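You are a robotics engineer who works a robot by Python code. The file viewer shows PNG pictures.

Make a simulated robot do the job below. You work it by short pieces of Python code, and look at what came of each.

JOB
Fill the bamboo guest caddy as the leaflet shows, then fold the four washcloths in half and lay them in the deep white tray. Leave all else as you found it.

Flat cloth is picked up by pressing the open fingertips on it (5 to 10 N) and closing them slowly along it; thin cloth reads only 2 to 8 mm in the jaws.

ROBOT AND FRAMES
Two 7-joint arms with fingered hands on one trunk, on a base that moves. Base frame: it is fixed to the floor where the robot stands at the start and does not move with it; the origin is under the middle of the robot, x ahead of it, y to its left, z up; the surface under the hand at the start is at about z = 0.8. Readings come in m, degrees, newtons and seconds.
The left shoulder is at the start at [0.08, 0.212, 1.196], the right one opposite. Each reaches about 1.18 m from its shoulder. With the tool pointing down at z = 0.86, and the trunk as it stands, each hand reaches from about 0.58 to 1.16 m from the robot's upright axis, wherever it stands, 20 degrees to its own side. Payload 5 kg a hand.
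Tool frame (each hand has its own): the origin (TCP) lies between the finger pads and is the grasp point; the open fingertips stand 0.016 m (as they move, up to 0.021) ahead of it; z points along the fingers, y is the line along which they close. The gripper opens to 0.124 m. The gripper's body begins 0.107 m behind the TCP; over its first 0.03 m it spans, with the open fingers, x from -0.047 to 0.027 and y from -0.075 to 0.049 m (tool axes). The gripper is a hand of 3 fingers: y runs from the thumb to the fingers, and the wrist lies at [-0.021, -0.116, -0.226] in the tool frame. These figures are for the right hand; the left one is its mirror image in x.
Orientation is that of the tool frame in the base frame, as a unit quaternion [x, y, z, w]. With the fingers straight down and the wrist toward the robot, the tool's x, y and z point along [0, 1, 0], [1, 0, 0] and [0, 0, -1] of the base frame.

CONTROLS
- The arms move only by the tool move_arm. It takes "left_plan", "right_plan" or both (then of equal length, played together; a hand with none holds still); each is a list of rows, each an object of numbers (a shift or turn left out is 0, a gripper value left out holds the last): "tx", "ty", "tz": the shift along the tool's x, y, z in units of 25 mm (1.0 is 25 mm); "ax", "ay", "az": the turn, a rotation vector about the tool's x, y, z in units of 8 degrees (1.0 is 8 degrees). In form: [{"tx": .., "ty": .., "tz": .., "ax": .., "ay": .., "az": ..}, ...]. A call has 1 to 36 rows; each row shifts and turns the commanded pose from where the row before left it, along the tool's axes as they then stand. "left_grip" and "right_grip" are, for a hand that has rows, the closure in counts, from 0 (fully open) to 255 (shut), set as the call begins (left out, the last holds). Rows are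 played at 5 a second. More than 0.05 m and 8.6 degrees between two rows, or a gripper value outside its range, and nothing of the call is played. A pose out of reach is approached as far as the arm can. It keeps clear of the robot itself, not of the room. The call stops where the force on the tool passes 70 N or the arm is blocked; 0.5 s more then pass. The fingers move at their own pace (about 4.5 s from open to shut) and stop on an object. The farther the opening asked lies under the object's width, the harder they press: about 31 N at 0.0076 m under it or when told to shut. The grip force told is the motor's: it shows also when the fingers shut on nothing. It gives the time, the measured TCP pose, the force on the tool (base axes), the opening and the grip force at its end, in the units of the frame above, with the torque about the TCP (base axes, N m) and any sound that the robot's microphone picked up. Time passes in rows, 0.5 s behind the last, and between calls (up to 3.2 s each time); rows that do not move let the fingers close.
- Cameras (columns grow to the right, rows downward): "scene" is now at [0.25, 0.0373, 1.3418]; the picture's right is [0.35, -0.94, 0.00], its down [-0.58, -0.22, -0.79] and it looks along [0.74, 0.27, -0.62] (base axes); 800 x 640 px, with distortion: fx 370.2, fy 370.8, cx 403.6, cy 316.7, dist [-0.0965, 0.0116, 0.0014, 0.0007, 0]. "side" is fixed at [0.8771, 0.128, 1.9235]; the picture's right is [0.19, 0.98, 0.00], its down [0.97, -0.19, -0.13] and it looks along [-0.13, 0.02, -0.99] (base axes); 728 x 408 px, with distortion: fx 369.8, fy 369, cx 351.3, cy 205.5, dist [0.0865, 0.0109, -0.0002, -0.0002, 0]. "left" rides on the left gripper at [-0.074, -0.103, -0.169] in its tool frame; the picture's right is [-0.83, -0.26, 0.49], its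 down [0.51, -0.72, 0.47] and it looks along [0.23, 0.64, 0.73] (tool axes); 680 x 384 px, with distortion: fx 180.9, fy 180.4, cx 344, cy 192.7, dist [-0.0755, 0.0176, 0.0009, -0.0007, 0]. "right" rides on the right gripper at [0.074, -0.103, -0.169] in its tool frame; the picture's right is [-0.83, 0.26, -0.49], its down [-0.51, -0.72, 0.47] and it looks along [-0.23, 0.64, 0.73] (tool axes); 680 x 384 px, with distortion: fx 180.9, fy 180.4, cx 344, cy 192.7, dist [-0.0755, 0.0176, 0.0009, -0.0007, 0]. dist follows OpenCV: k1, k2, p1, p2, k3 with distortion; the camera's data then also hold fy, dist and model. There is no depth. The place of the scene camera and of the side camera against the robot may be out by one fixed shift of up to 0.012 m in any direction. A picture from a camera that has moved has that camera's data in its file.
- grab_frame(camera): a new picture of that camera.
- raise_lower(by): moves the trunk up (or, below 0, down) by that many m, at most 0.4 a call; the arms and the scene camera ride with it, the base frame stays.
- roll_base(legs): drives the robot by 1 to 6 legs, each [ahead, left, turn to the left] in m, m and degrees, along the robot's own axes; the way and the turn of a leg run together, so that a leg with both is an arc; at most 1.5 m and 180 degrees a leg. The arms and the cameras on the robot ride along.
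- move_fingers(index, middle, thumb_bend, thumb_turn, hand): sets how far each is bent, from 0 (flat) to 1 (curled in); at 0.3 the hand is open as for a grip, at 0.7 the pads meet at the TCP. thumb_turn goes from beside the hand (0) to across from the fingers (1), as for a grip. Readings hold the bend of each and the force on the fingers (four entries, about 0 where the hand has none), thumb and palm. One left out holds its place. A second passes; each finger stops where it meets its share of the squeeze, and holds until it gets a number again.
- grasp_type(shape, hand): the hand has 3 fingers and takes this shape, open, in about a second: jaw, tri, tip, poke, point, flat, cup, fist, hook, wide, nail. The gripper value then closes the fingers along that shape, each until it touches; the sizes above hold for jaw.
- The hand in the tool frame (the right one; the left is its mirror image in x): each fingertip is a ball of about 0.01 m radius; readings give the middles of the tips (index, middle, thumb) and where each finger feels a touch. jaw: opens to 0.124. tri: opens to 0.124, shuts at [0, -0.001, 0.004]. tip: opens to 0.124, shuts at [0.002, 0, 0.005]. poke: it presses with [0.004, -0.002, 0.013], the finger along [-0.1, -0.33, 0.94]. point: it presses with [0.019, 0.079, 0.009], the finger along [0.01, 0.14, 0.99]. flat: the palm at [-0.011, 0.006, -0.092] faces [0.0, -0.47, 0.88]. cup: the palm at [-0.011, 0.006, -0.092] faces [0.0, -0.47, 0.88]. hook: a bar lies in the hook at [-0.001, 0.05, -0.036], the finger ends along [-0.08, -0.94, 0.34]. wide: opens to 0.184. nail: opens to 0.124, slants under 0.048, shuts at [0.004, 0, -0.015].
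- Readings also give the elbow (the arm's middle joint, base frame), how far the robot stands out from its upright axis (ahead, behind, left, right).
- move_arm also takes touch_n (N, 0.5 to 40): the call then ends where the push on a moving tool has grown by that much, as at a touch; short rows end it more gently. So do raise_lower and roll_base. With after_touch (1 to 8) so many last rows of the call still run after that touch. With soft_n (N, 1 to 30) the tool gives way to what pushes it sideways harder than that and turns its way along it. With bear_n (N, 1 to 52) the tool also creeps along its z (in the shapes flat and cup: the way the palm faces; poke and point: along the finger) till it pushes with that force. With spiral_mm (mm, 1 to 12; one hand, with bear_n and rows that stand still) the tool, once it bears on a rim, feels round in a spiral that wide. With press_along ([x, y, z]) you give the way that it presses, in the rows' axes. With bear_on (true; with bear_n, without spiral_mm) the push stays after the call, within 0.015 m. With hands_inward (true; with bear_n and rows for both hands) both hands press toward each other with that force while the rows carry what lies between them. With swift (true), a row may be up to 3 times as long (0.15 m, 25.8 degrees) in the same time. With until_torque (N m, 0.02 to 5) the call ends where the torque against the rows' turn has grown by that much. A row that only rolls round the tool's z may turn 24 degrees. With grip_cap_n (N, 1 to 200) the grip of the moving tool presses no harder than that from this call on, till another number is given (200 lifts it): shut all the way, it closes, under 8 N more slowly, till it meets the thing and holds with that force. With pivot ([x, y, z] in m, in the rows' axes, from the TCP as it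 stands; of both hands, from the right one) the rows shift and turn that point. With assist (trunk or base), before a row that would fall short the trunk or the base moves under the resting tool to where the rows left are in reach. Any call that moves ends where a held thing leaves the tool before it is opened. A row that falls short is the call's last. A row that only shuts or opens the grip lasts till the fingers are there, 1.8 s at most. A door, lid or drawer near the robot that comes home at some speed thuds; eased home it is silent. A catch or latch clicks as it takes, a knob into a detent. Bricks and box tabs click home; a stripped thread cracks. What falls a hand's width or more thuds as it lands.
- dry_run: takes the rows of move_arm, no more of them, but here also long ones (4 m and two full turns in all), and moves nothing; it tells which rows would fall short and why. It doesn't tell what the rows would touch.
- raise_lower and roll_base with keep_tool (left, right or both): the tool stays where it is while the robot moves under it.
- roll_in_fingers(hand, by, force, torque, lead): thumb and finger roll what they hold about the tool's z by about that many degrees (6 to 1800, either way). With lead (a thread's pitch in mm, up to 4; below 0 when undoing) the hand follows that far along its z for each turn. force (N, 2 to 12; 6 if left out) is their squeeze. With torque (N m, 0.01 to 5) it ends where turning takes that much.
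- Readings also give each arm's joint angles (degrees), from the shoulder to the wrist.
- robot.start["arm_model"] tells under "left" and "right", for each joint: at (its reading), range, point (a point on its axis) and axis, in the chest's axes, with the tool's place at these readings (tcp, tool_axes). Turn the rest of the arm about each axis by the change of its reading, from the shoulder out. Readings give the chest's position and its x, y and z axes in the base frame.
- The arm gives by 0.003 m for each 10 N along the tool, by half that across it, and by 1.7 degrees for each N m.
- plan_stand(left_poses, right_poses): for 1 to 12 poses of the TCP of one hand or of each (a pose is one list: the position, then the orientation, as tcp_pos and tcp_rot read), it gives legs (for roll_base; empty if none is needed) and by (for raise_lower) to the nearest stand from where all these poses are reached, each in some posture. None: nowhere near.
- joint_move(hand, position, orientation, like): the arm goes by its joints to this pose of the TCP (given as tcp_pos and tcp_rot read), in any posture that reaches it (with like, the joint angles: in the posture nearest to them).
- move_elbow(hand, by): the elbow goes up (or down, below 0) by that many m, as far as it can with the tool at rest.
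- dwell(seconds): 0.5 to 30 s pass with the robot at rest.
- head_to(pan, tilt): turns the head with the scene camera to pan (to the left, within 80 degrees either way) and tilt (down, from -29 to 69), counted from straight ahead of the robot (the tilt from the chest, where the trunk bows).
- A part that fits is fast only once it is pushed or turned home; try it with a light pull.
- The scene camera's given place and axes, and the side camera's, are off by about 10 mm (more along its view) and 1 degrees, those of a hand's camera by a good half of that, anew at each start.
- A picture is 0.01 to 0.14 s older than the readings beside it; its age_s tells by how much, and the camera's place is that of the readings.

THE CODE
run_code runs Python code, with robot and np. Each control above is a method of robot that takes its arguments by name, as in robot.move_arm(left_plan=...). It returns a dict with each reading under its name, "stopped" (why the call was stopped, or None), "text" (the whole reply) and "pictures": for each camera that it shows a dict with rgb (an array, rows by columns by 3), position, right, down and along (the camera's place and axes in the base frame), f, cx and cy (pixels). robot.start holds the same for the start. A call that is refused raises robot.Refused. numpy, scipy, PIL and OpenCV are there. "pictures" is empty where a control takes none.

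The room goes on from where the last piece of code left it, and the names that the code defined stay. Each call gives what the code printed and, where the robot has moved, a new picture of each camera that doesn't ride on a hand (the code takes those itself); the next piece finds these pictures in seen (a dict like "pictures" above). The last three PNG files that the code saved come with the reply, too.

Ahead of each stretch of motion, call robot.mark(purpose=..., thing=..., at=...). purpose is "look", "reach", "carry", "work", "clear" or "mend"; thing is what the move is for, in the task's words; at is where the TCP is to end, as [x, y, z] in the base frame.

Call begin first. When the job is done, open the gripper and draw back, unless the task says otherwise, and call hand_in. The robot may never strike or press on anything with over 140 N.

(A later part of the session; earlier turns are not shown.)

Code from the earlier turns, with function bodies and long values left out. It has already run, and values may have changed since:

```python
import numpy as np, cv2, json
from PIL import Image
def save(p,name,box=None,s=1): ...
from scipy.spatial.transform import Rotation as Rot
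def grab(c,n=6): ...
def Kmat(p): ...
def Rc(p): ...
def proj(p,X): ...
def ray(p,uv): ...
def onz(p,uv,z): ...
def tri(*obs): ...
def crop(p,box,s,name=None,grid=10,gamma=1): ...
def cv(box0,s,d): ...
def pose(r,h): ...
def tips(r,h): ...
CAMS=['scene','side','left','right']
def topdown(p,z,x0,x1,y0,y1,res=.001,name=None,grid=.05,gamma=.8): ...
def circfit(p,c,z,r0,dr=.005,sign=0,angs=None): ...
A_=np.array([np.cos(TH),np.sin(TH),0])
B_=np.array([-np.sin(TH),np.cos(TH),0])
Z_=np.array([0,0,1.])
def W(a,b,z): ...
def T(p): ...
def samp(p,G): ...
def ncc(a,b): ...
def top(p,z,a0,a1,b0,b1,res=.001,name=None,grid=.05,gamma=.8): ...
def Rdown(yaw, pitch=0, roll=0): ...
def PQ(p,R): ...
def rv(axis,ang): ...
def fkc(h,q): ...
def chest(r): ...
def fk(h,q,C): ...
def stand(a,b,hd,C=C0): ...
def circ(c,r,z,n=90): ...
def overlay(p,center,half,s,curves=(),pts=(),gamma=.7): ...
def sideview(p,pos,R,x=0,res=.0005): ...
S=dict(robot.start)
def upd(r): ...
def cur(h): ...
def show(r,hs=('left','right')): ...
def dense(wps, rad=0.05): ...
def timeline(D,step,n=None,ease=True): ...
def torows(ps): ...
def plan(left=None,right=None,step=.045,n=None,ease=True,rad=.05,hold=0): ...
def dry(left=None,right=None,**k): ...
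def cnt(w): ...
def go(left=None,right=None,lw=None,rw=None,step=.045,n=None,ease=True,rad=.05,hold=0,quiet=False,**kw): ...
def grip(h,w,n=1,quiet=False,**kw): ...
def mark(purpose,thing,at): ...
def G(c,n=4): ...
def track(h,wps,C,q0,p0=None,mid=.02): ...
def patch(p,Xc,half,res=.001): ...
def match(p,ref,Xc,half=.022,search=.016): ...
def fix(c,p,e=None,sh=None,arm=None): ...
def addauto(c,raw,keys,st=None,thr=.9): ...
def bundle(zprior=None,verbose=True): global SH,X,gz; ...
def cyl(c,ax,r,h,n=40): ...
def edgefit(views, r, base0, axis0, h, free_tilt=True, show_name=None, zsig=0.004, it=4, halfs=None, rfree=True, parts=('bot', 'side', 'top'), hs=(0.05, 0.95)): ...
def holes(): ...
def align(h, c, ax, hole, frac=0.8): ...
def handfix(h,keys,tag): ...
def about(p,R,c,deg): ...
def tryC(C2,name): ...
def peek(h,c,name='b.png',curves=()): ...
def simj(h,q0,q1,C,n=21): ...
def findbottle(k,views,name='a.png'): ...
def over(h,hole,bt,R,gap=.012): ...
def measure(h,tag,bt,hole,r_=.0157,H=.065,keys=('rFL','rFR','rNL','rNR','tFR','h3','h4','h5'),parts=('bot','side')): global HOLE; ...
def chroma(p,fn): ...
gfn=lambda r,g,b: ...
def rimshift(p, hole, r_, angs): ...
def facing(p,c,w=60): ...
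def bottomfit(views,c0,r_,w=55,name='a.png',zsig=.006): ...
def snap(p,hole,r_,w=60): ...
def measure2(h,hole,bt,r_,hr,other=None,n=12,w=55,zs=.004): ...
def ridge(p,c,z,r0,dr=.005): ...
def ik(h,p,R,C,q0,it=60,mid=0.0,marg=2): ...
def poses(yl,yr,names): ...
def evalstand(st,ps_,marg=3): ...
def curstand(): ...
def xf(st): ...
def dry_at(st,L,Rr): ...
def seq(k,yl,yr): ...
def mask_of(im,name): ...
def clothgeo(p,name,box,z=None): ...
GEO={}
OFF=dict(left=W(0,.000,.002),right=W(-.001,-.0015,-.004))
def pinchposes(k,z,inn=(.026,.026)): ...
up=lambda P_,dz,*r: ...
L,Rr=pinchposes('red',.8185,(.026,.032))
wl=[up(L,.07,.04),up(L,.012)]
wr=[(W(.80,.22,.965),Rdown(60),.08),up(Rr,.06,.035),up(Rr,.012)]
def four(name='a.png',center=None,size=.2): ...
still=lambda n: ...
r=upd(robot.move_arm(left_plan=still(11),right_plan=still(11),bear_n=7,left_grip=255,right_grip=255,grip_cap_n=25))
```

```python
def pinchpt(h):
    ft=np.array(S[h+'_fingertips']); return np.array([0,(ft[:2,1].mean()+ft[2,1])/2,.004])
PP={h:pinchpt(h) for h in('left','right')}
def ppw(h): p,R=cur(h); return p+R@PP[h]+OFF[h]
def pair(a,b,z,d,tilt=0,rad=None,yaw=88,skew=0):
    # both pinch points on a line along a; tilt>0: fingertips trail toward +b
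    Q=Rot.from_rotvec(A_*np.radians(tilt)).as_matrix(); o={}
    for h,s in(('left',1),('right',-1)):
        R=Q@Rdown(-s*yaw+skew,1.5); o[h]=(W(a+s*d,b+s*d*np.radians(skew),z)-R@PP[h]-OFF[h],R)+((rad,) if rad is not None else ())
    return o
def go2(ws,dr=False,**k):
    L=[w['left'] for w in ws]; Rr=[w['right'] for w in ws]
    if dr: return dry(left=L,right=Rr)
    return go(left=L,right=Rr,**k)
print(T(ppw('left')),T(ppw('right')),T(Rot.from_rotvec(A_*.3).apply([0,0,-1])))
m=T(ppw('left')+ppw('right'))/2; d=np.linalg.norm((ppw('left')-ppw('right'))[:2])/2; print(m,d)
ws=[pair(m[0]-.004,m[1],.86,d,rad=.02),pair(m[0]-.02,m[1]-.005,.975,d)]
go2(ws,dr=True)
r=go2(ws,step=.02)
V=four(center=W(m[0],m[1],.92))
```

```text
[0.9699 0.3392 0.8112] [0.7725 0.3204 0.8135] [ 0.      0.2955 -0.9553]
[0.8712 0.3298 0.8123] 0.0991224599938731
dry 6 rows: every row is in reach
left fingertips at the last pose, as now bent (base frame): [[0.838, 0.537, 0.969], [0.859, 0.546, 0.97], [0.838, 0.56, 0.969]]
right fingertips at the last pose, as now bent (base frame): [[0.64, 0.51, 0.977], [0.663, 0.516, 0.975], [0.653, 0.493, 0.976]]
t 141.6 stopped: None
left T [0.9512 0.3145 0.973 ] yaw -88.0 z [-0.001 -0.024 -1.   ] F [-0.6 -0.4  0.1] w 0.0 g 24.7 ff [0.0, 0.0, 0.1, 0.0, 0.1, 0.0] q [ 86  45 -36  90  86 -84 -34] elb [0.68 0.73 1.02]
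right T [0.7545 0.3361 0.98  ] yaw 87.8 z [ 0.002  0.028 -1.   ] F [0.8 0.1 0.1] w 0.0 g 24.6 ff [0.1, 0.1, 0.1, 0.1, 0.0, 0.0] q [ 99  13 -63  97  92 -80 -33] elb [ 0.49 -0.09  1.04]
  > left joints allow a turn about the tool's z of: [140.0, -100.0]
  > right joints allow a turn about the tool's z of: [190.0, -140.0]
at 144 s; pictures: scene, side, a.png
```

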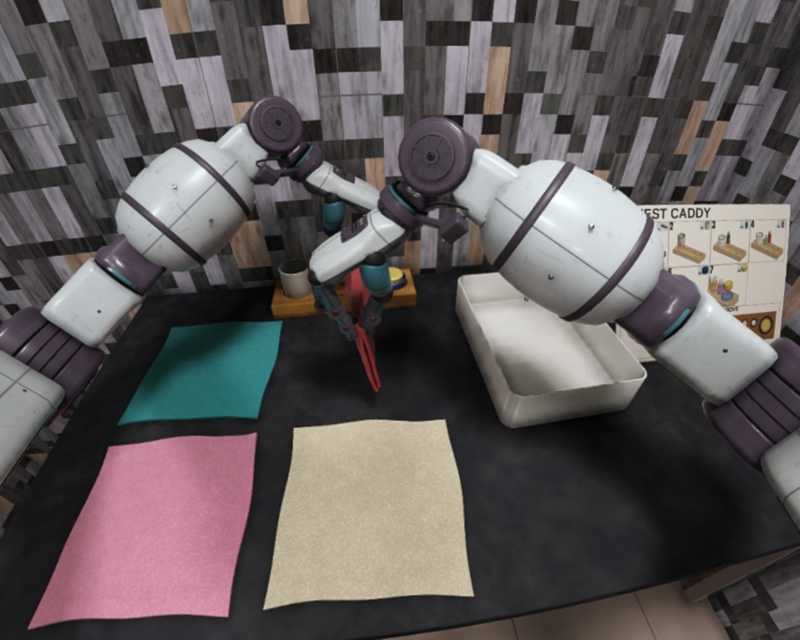

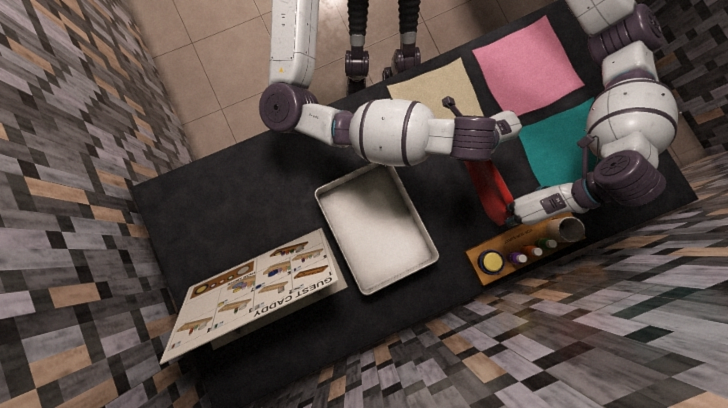

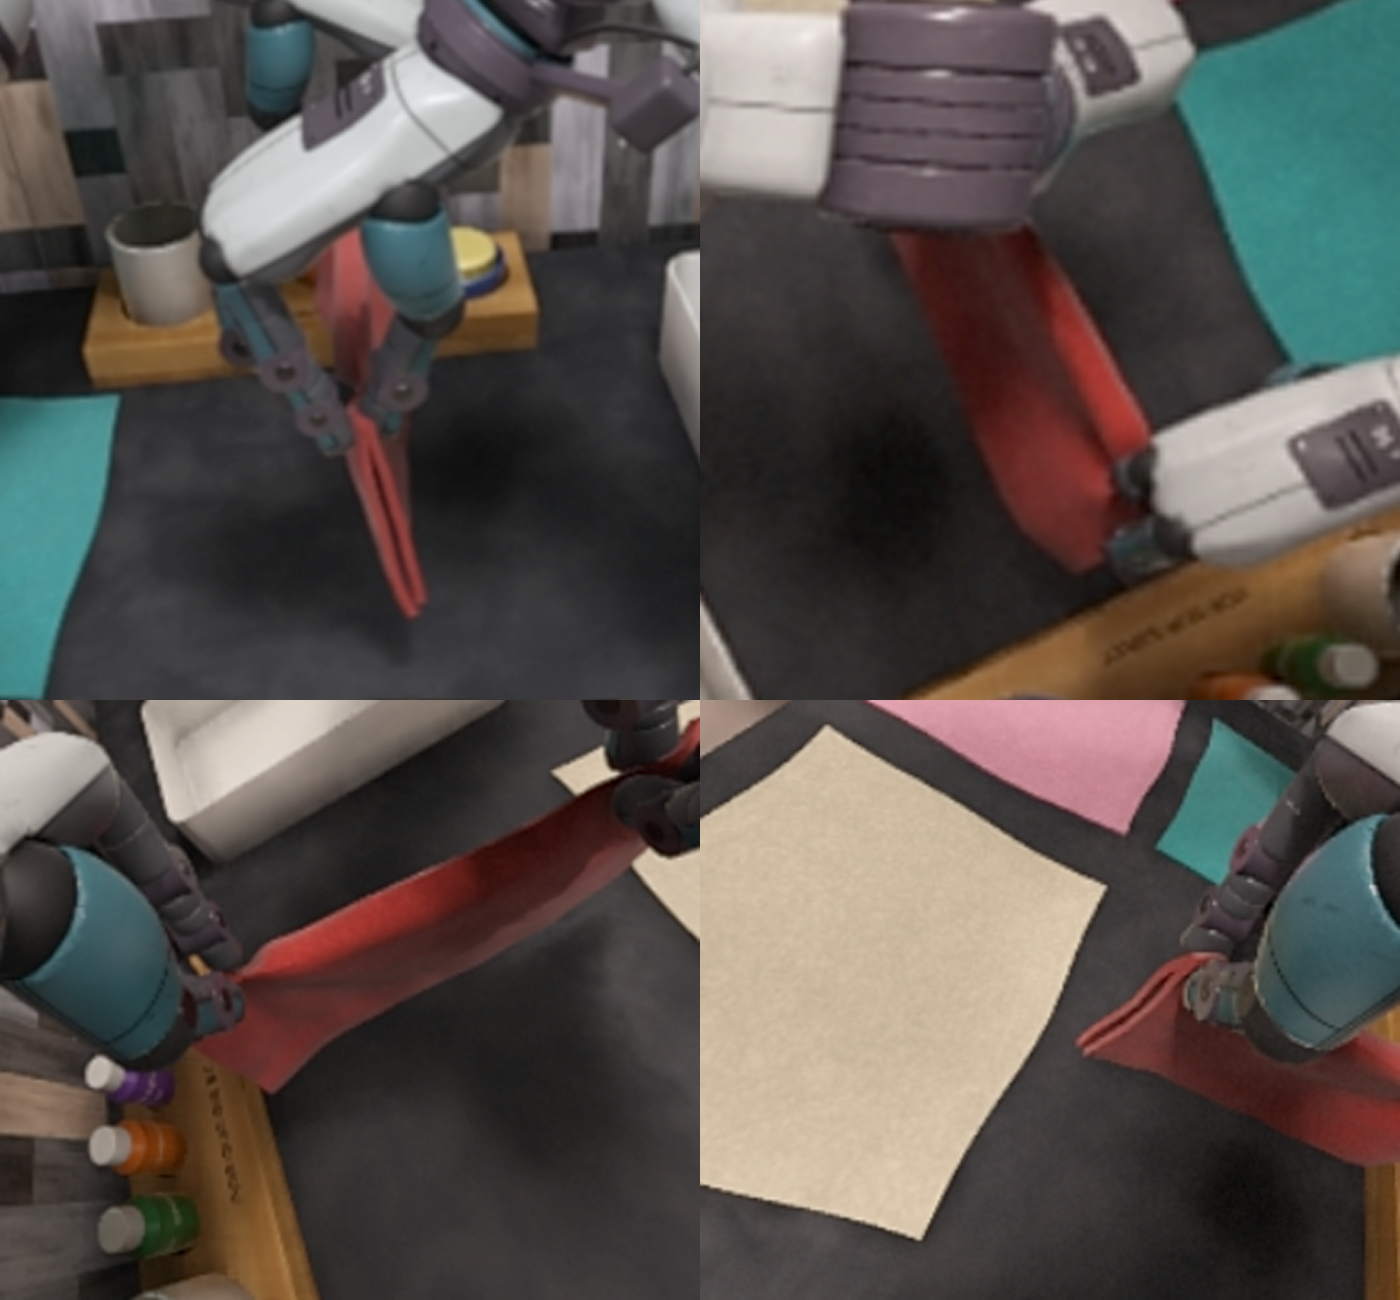

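```python
Q,e=tri((V['scene'],(377.5,390)),(V['right'],(140+383/2.5,130+350/2.5))); print('near corner',T(Q),e,'pinch',T(ppw('right')))
Q2,e=tri((V['side'],(499,226)),(V['left'],(260+273/2.5,130+392/2.5))); print('far corner',T(Q2),e,'pinch',T(ppw('left')))
AT=.833
ws=[pair(.845,.26,1.03,d,rad=.05),pair(AT,.088,1.03,d,rad=.035,skew=1),pair(AT,.088,.945,d,skew=1)]
go2(ws+[pair(AT,-.03,.823,d,skew=1)],dr=True)
mark('carry','red washcloth',pair(AT,-.03,.823,d)['left'][0])
r=go2(ws,step=.03)
V=four(center=W(AT,0.02,.88))
```

```text
near corner [0.7384 0.3068 0.8488] [0.0009, 0.0009] pinch [0.7531 0.3246 0.9717]
far corner [0.9942 0.3365 0.7972] [0.0051, 0.0051] pinch [0.9508 0.3254 0.9707]
dry 13 rows: every row is in reach
left fingertips at the last pose, as now bent (base frame): [[0.908, 0.189, 0.822], [0.929, 0.199, 0.823], [0.907, 0.212, 0.822]]
right fingertips at the last pose, as now bent (base frame): [[0.709, 0.16, 0.826], [0.732, 0.167, 0.826], [0.723, 0.144, 0.828]]
t 147.4 stopped: None
left T [0.933  0.0788 0.9476] yaw -87.2 z [ 0.001 -0.03  -1.   ] F [-0.5 -0.1  0. ] w 0.0 g 24.9 ff [0.0, 0.0, 0.1, 0.0, 0.1, 0.0] q [ 93  24 -46  79  74 -78 -25] elb [0.72 0.55 1.01]
right T [0.7358 0.0978 0.9531] yaw 89.4 z [-0.001  0.026 -1.   ] F [ 0.9 -0.  -0.1] w 0.0 g 25.6 ff [0.1, 0.0, 0.1, 0.1, 0.0, 0.1] q [ 94  32 -56  96 101 -88 -53] elb [ 0.38 -0.21  1.03]
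  > left joints allow a turn about the tool's z of: [100.0, -200.0]
  > right joints allow a turn about the tool's z of: [200.0, -110.0]
at 148 s; pictures: scene, side, a.png
```

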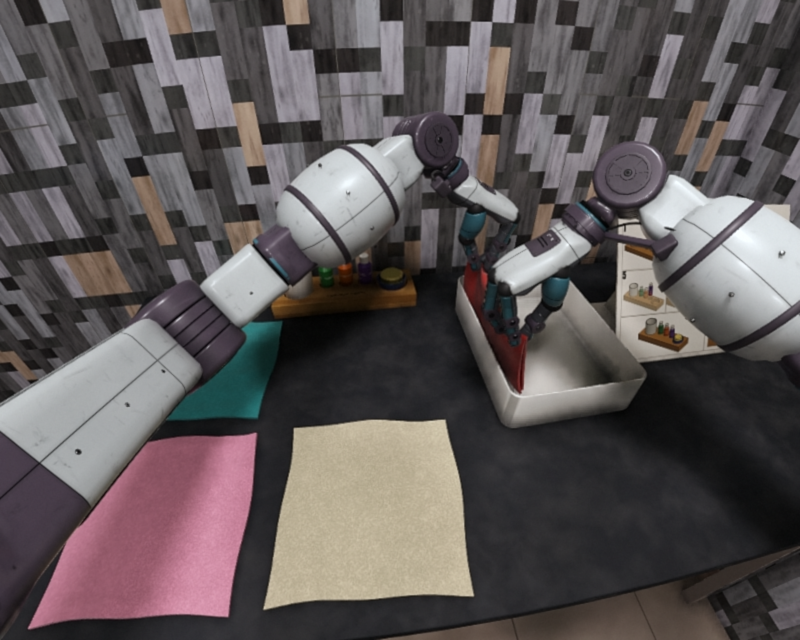

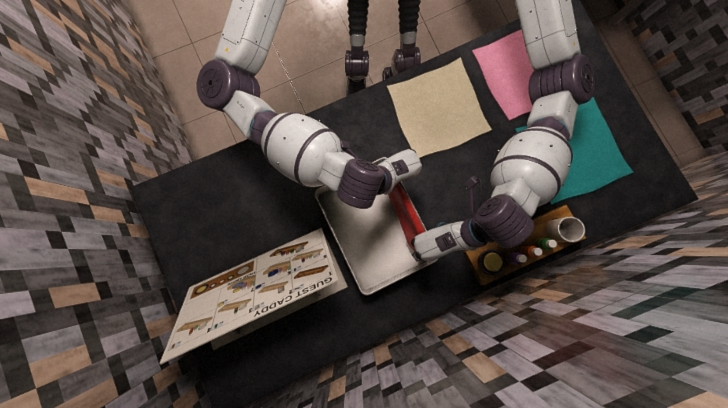

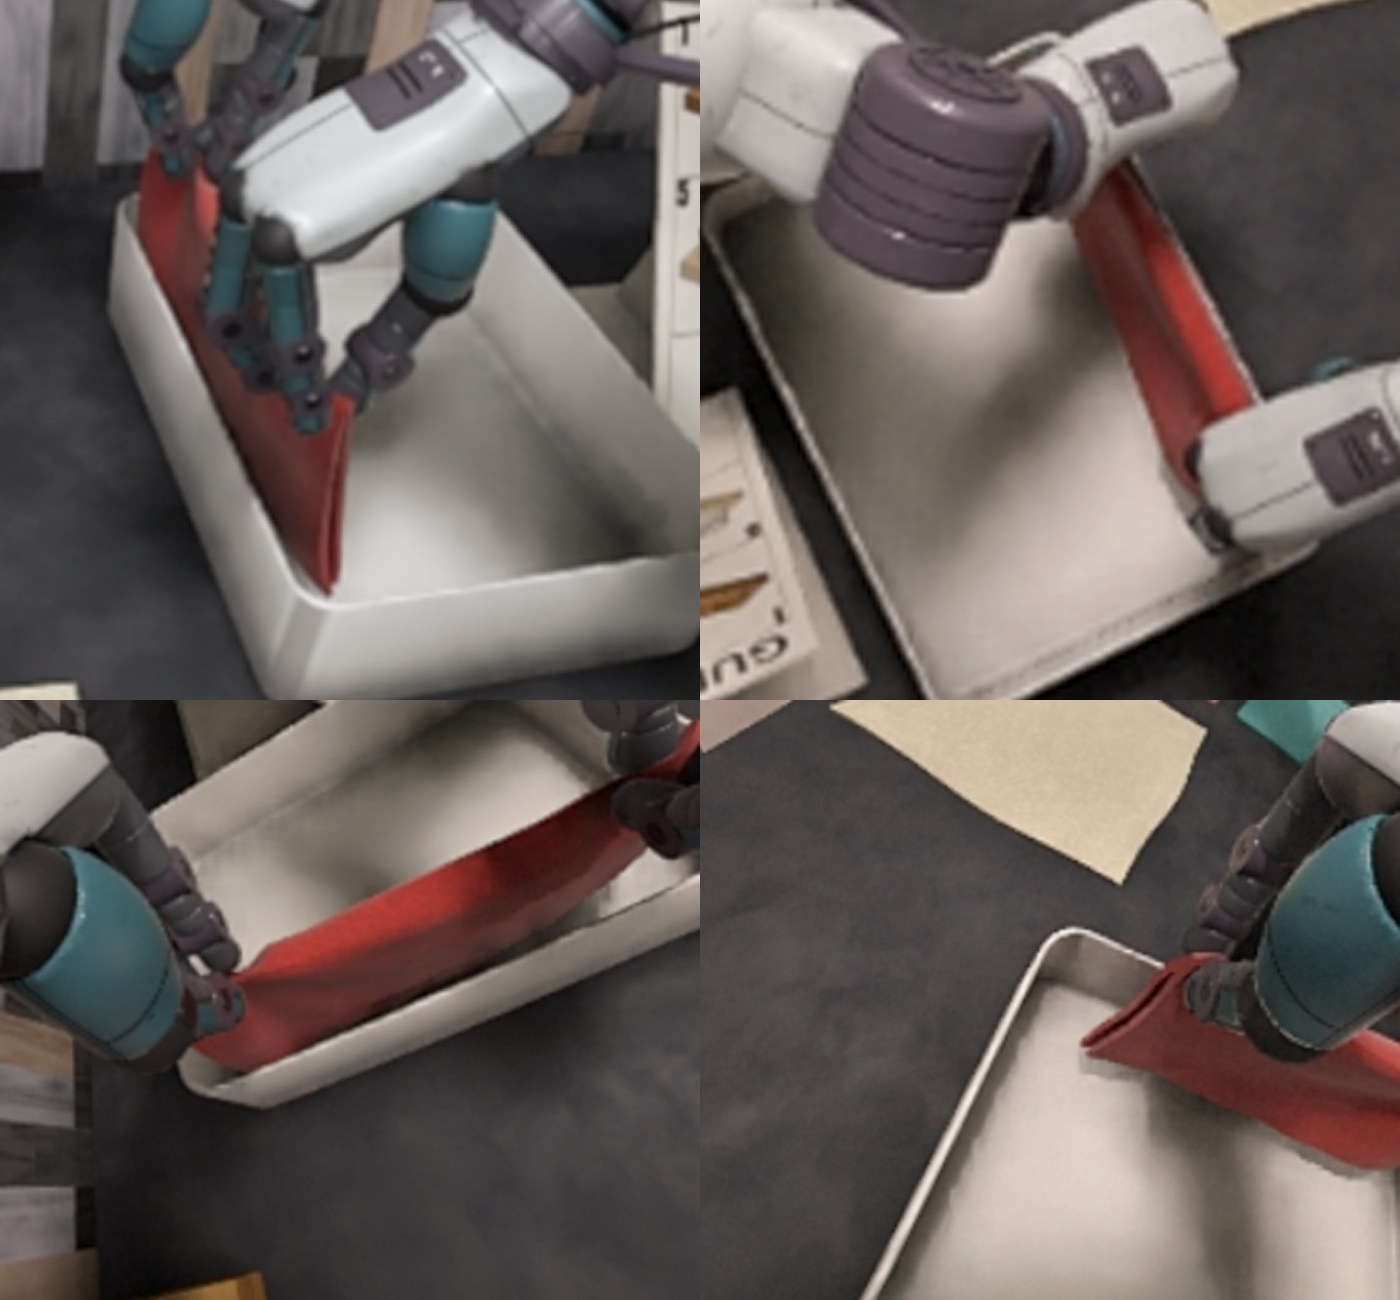

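```python
ws=[pair(AT,.072,.922,d,skew=1,rad=.02),pair(AT,.015,.872,d,skew=1,rad=.03),pair(AT,-.032,.824,d,skew=1)]
r=go2(ws,step=.015)
V=four(center=W(AT,0.0,.84))
```

```text
t 151.6 stopped: None
left T [ 0.9326 -0.0407  0.8272] yaw -86.8 z [ 0.008 -0.023 -1.   ] F [-1.3 -0.2  0.7] w 0.0 g 25.2 ff [0.2, 0.0, 0.0, 0.0, 0.0, 0.1] q [ 92  11 -51  61  67 -67 -30] elb [0.69 0.44 0.99]
right T [ 0.7341 -0.0221  0.8327] yaw 88.9 z [-0.     0.026 -1.   ] F [ 1.3 -0.3  1.6] w 0.0 g 25.2 ff [0.0, 0.1, 0.0, 0.0, 0.1, 0.1] q [ 88  38 -56  86 101 -87 -71] elb [ 0.32 -0.23  1.  ]
  > left joints allow a turn about the tool's z of: [40.0, -150.0]
  > right joints allow a turn about the tool's z of: [220.0, -110.0]
at 152 s; pictures: scene, side, a.png
```

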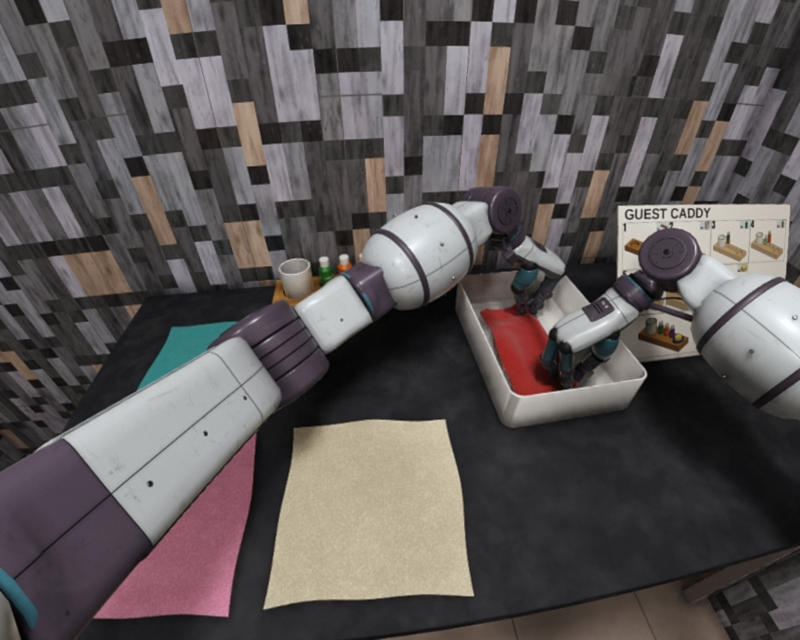

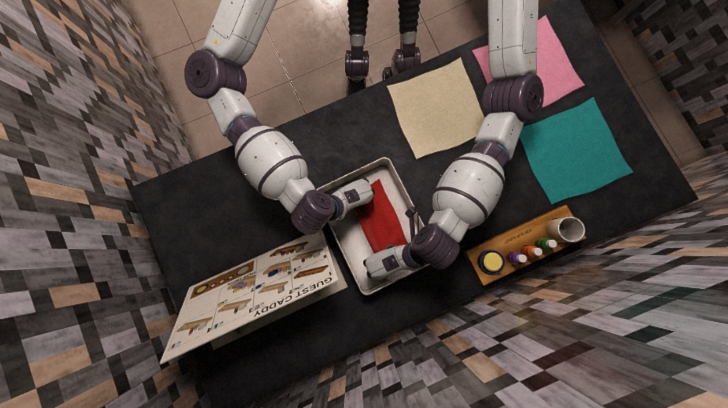

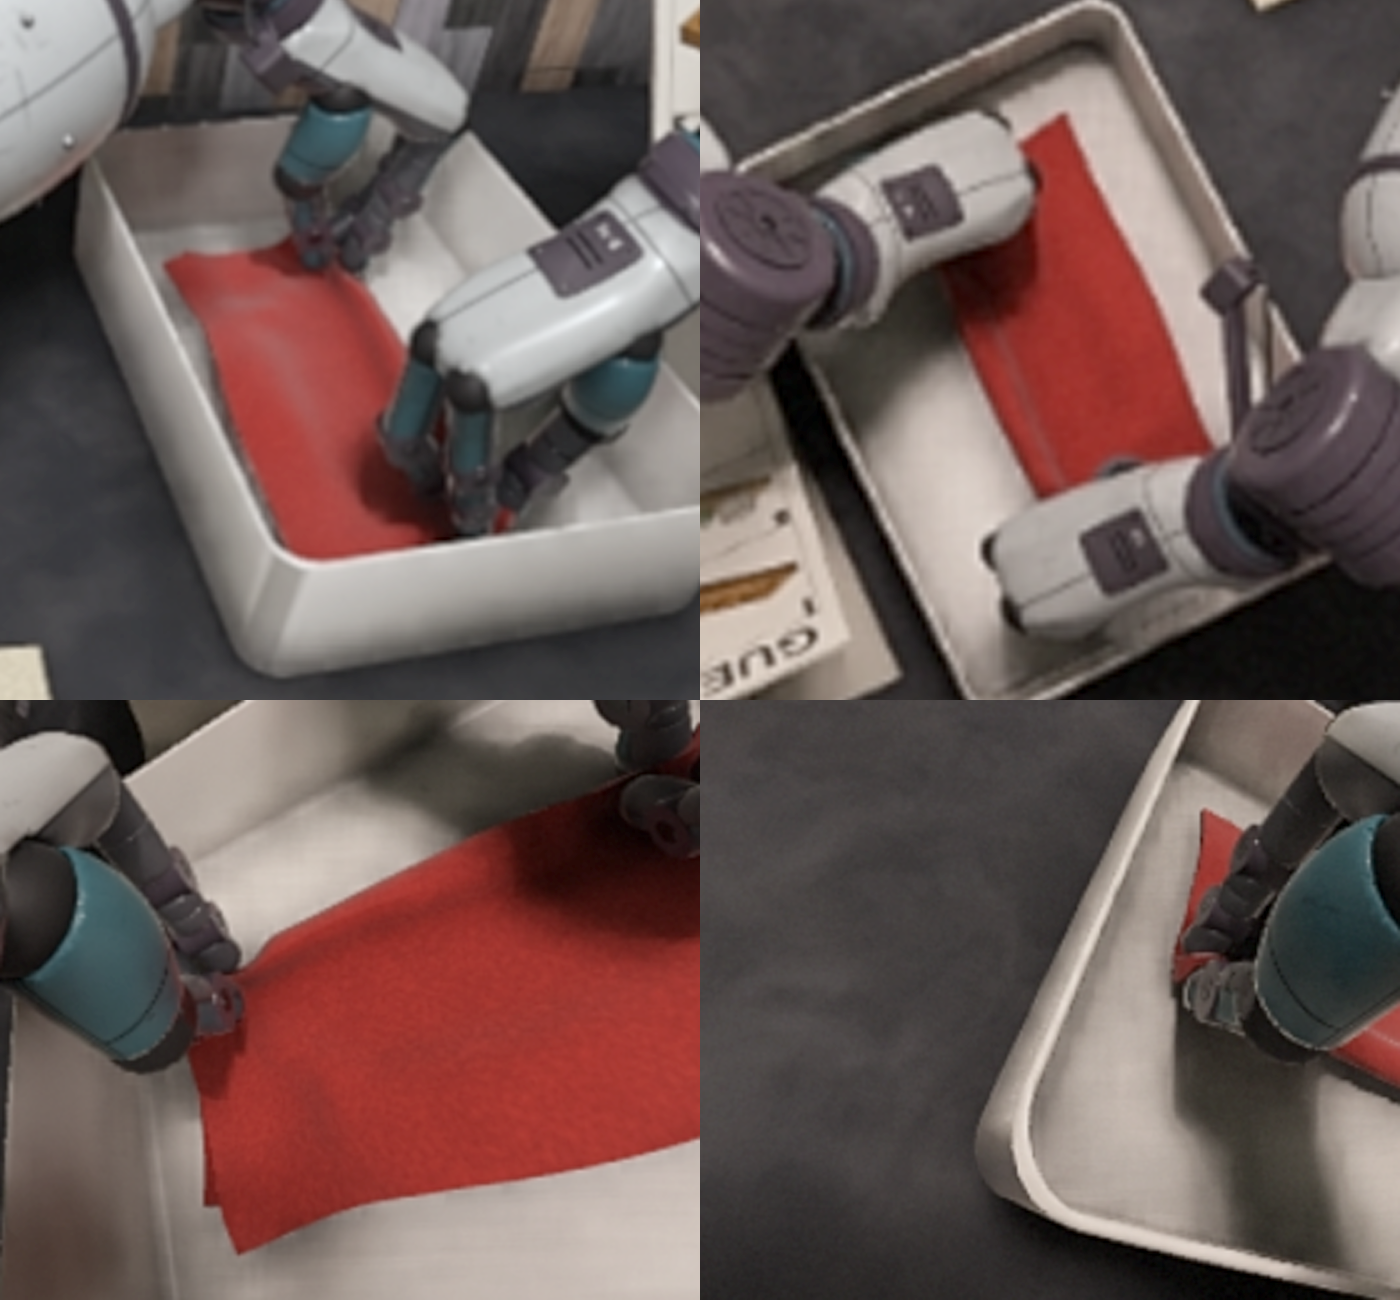

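```python
pL,RL=cur('left'); pR,RR=cur('right')
mark('clear','red washcloth',pL+[0,0,.11])
r=upd(robot.move_arm(left_plan=still(4),right_plan=still(4),left_grip=cnt(.03),right_grip=cnt(.03))); show(r)
V=four('b.png',center=W(AT,0.0,.84))
r=go(left=[(pL+[0,0,.04],RL,.02),(pL+[0,0,.115]+B_*.03,RL)],right=[(pR+[0,0,.04]-B_*.004,RR,.02),(pR+[0,0,.115]+B_*.02,RR)],step=.025)
V=four(center=W(AT,0.0,.84))
```

```text
t 154.2 stopped: None
left T [ 0.9331 -0.0407  0.8268] yaw -86.8 z [ 0.008 -0.023 -1.   ] F [-0.2  0.1  0.1] w 0.0311 g 0.1 ff [0.0, 0.1, 0.0, 0.0, 0.1, 0.1] q [ 92  11 -51  61  67 -67 -30] elb [0.69 0.44 0.99]
right T [ 0.7344 -0.0212  0.8319] yaw 88.9 z [-0.002  0.027 -1.   ] F [ 0.4 -0.6  0.3] w 0.0232 g 0.4 ff [0.0, 0.0, 0.0, 0.1, 0.0, 0.0] q [ 88  38 -56  86 100 -87 -71] elb [ 0.32 -0.23  1.  ]
  > left joints allow a turn about the tool's z of: [40.0, -150.0]
  > right joints allow a turn about the tool's z of: [220.0, -110.0]
t 156.1 stopped: None
left T [ 0.9332 -0.0104  0.9418] yaw -86.8 z [ 0.002 -0.022 -1.   ] F [ 0.2 -0.1  0. ] w 0.0311 g 0.0 ff [0.0, 0.0, 0.0, 0.1, 0.0, 0.0] q [ 96  15 -48  69  70 -76 -25] elb [0.72 0.46 1.03]
right T [ 0.7343 -0.0027  0.9473] yaw 88.9 z [-0.001  0.024 -1.   ] F [ 0.1 -0.2 -0.3] w 0.0311 g 0.0 ff [0.0, 0.0, 0.0, 0.1, 0.0, 0.0] q [ 94  38 -54  90 104 -92 -62] elb [ 0.34 -0.24  1.04]
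  > left joints allow a turn about the tool's z of: [60.0, -120.0]
  > right joints allow a turn about the tool's z of: [240.0, -120.0]
at 156 s; pictures: scene, side, b.png, a.png
```

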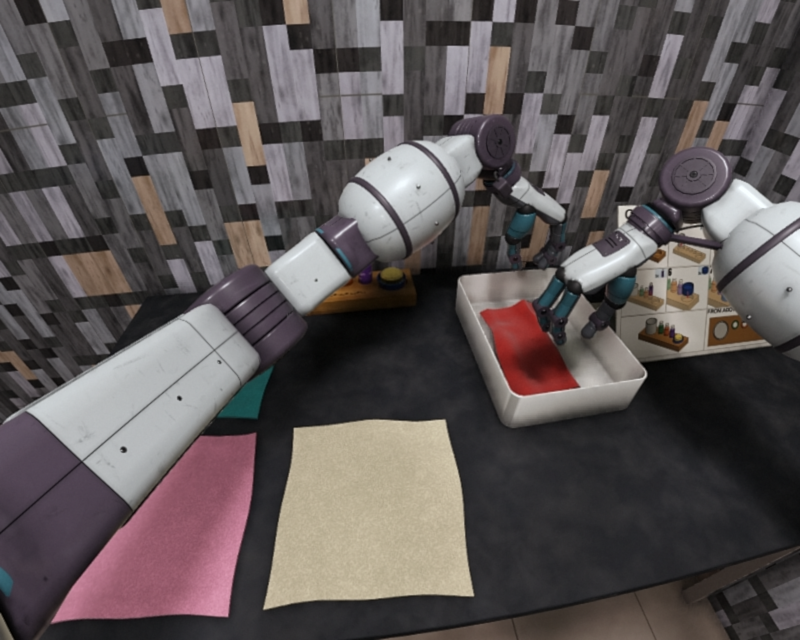

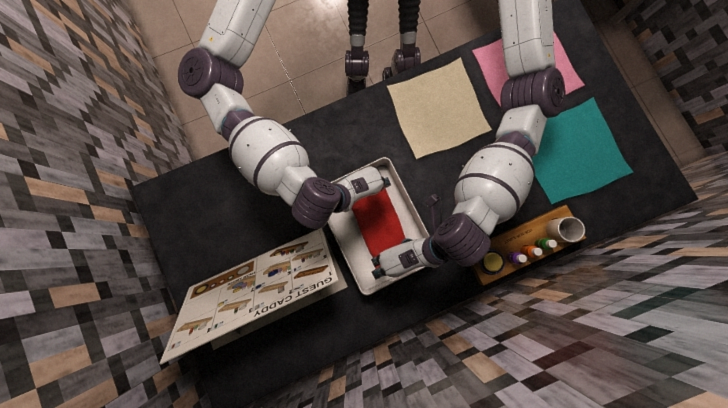

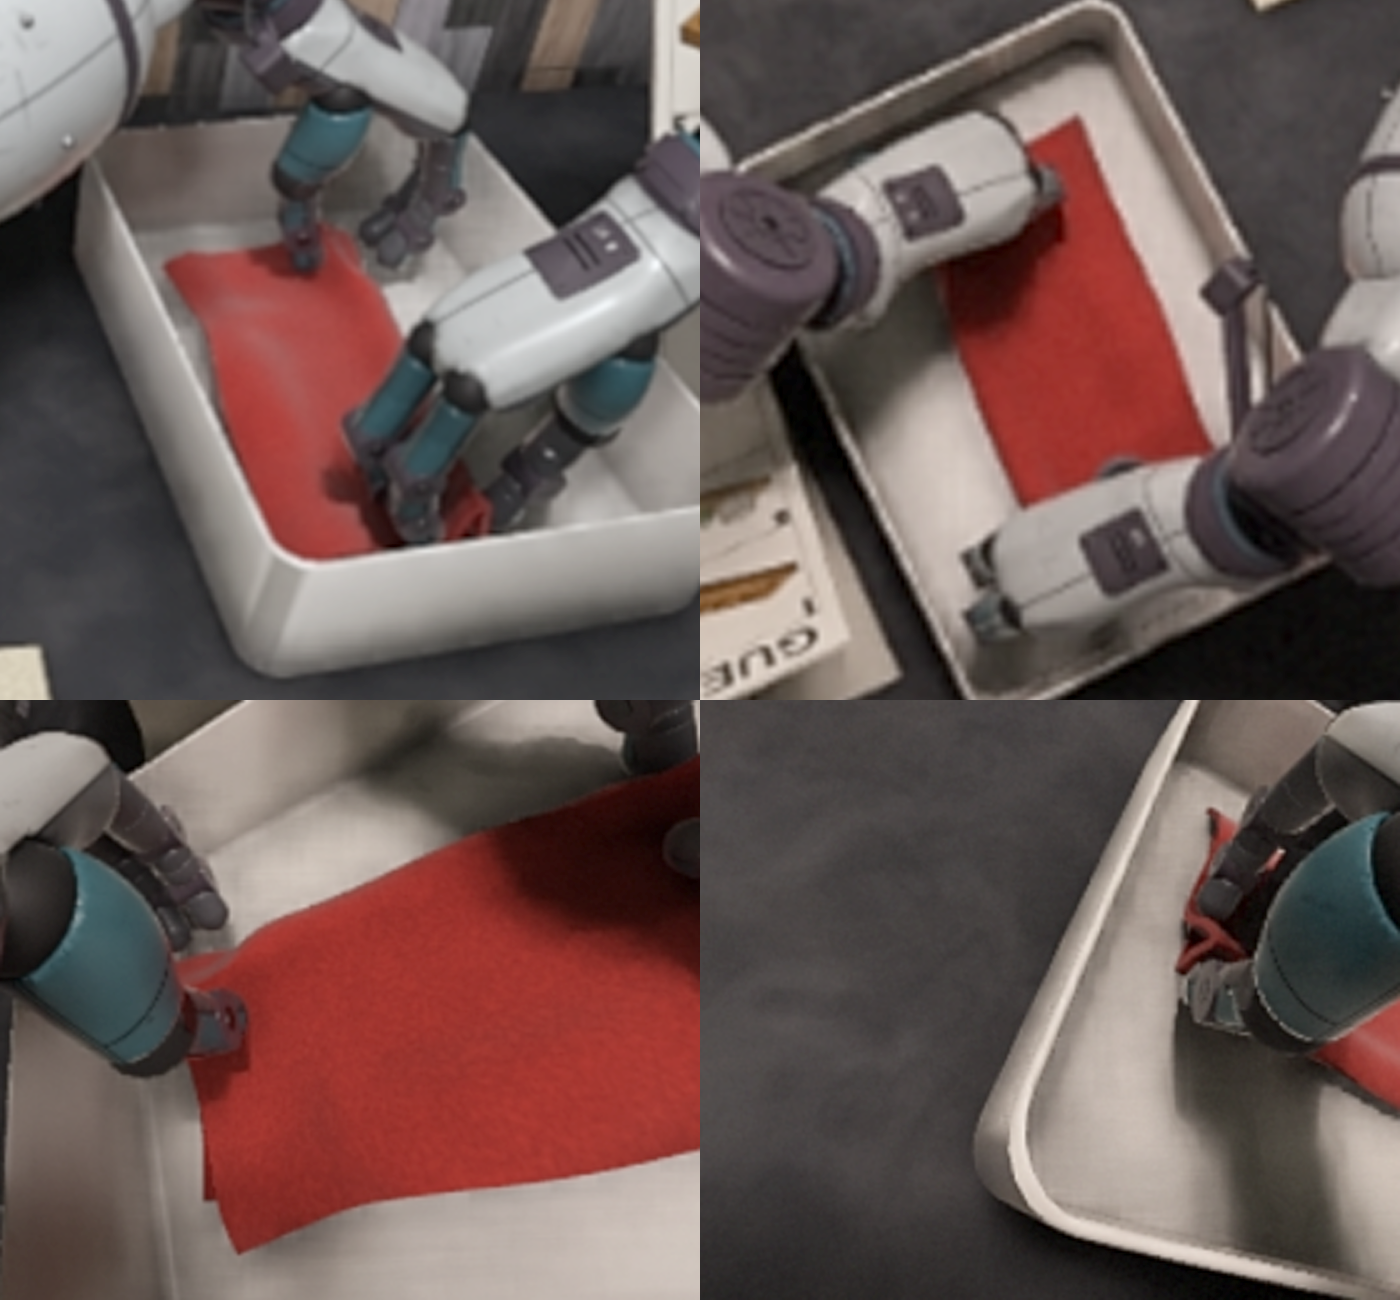

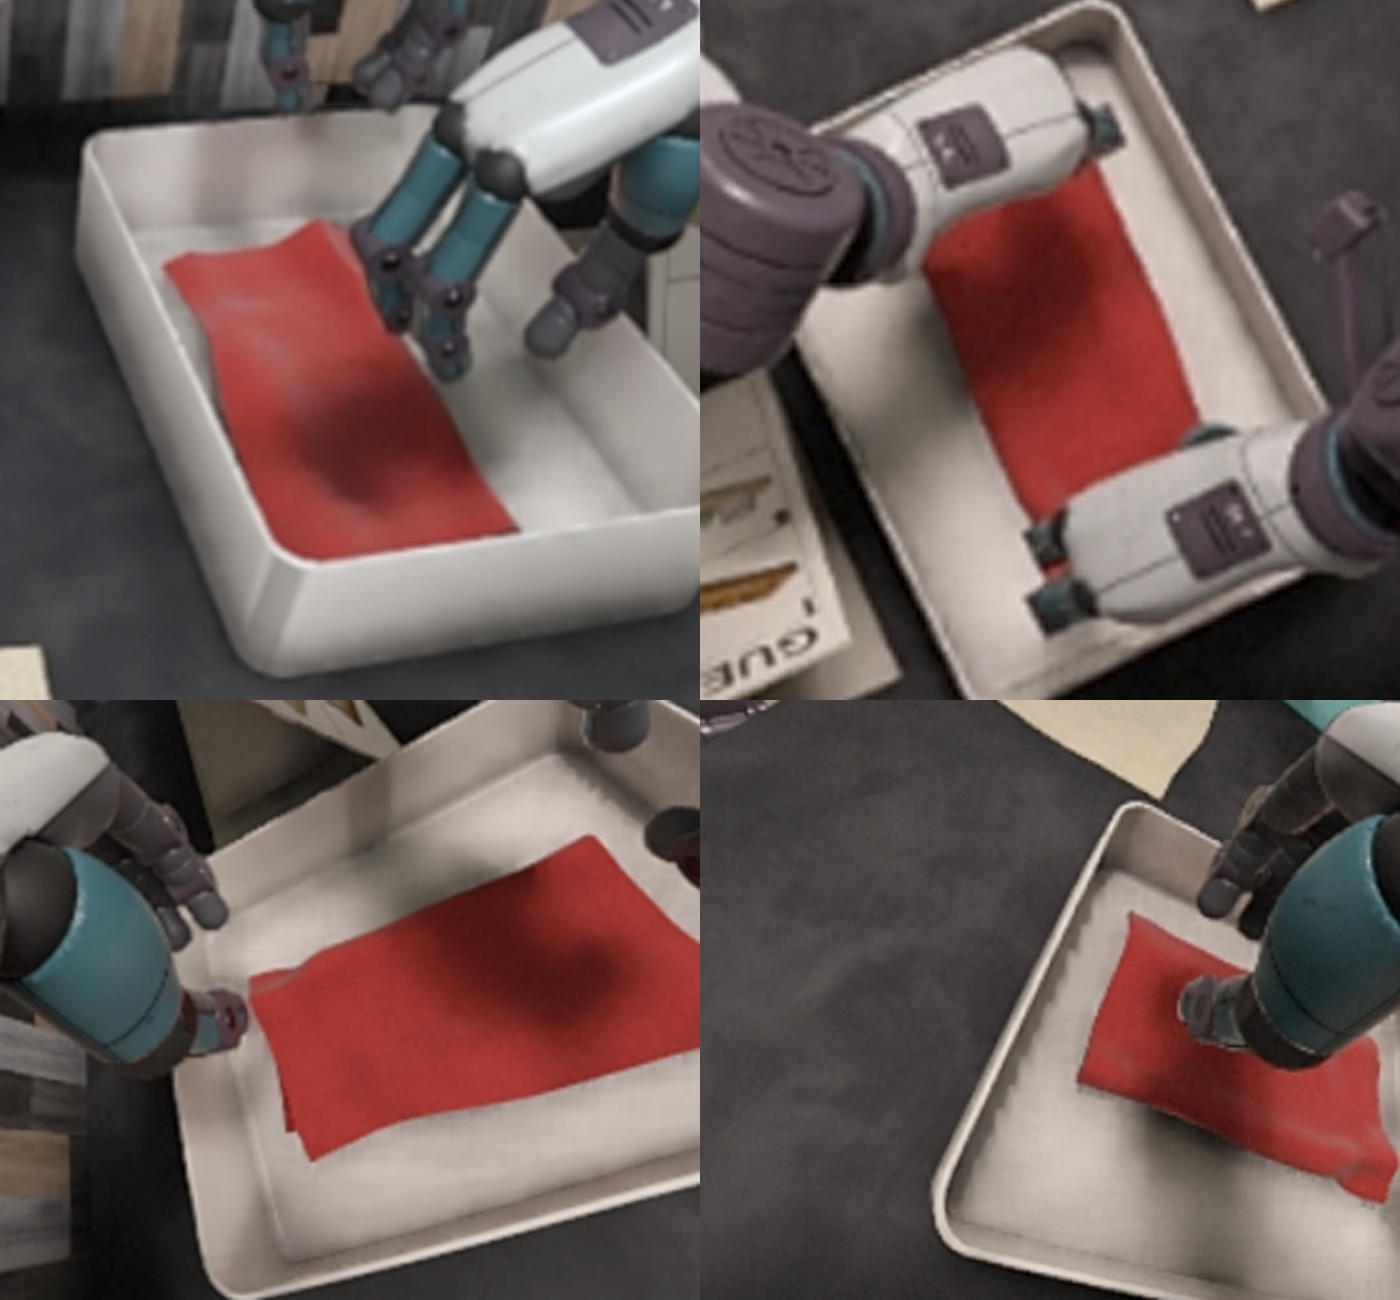

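```python
def trayview(V,z=.809,name='a.png'):
    Image.fromarray(np.hstack([top(V[c],z,.66,1.0,-.13,.12,.0007,grid=.05,gamma=.8) for c in V])).save(name)
Vh={c:G(c,8) for c in CAMS}
trayview(Vh)
Image.fromarray(np.hstack([crop(Vh['left'],(340,210,440,330),7,None,0,.6),crop(Vh['right'],(270,200,370,320),7,None,0,.6)])).save('b.png')
```

```text
at 156 s; pictures: a.png, b.png
```

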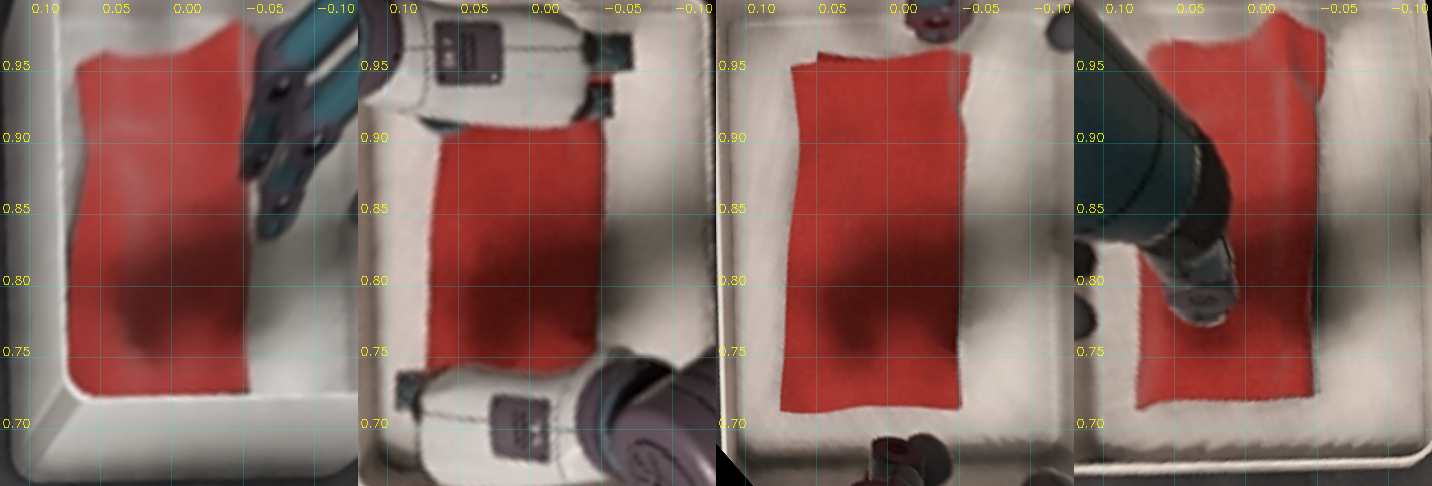

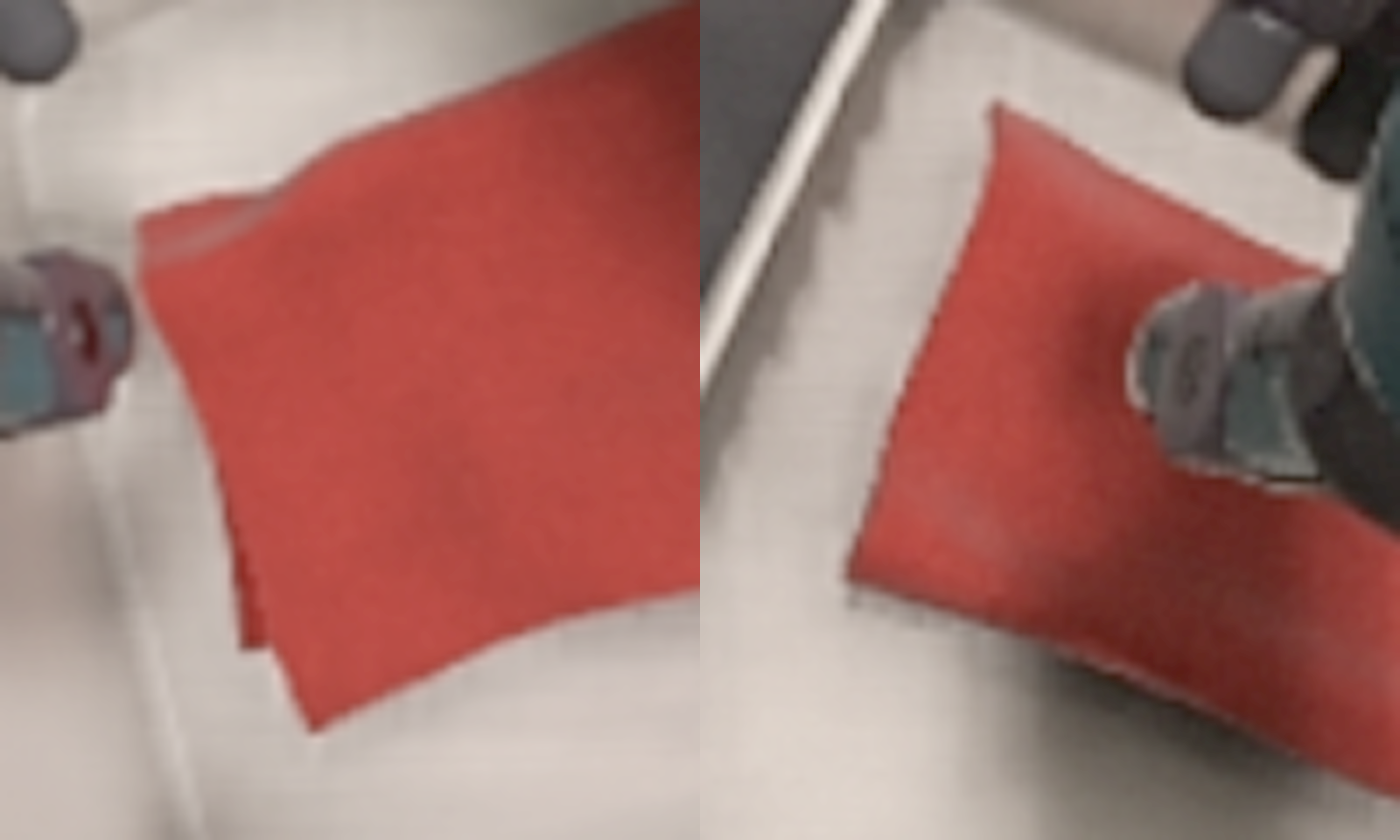

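```python
OFF=dict(left=W(0,.000,.003),right=W(-.001,-.0015,-.005))
def pinchposes(k,z,inn=(.026,.028),db=(.003,.005)):
    (an,bn),(af,bf)=GEO[k]['near'],GEO[k]['far']; ang=np.degrees(np.arctan2(bf-bn,af-an-.07))
    L=(W(af-inn[1],bf+db[1],z)-OFF['left'],Rdown(-89+ang,1.5)); Rr=(W(an+inn[0],bn+db[0],z)-OFF['right'],Rdown(89+ang,1.5))
    return L,Rr
L,Rr=pinchposes('yellow',.8175)
pL,RL=cur('left'); pR,RR=cur('right')
wl=[(W(.80,.24,.955),RL,.08),up(L,.05,.035),up(L,.008)]; wr=[(W(.60,.24,.96),RR,.08),up(Rr,.05,.035),up(Rr,.008)]
dry(left=wl+[L],right=wr+[Rr])
mark('reach','yellow washcloth',L[0])
r=go(left=wl,right=wr,lw=.05,rw=.05)
V=four()
```

```text
dry 13 rows: every row is in reach
left fingertips at the last pose, as now bent (base frame): [[0.58, 0.462, 0.809], [0.603, 0.467, 0.809], [0.578, 0.514, 0.809]]
right fingertips at the last pose, as now bent (base frame): [[0.376, 0.477, 0.819], [0.4, 0.481, 0.821], [0.392, 0.428, 0.82]]
t 159.1 stopped: None
left T [0.6857 0.3303 0.8212] yaw -93.6 z [ 0.001 -0.031 -1.   ] F [ 0.1 -0.   0.1] w 0.0496 g 0.1 ff [0.1, 0.1, 0.0, 0.0, 0.1, 0.0] q [ 57  60 -37 127  78 -64 -22] elb [0.56 0.86 0.98]
right T [0.4885 0.3444 0.8317] yaw 84.3 z [ 0.001  0.028 -1.   ] F [-0.  -0.1  0. ] w 0.0504 g 0.0 ff [0.1, 0.1, 0.0, 0.0, 0.0, 0.0] q [ 78  30 -72 135  68 -72 -13] elb [ 0.33 -0.17  0.92]
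  > left joints allow a turn about the tool's z of: [180.0, -100.0]
  > right joints allow a turn about the tool's z of: [30.0, -200.0]
at 159 s; pictures: scene, side, a.png
```

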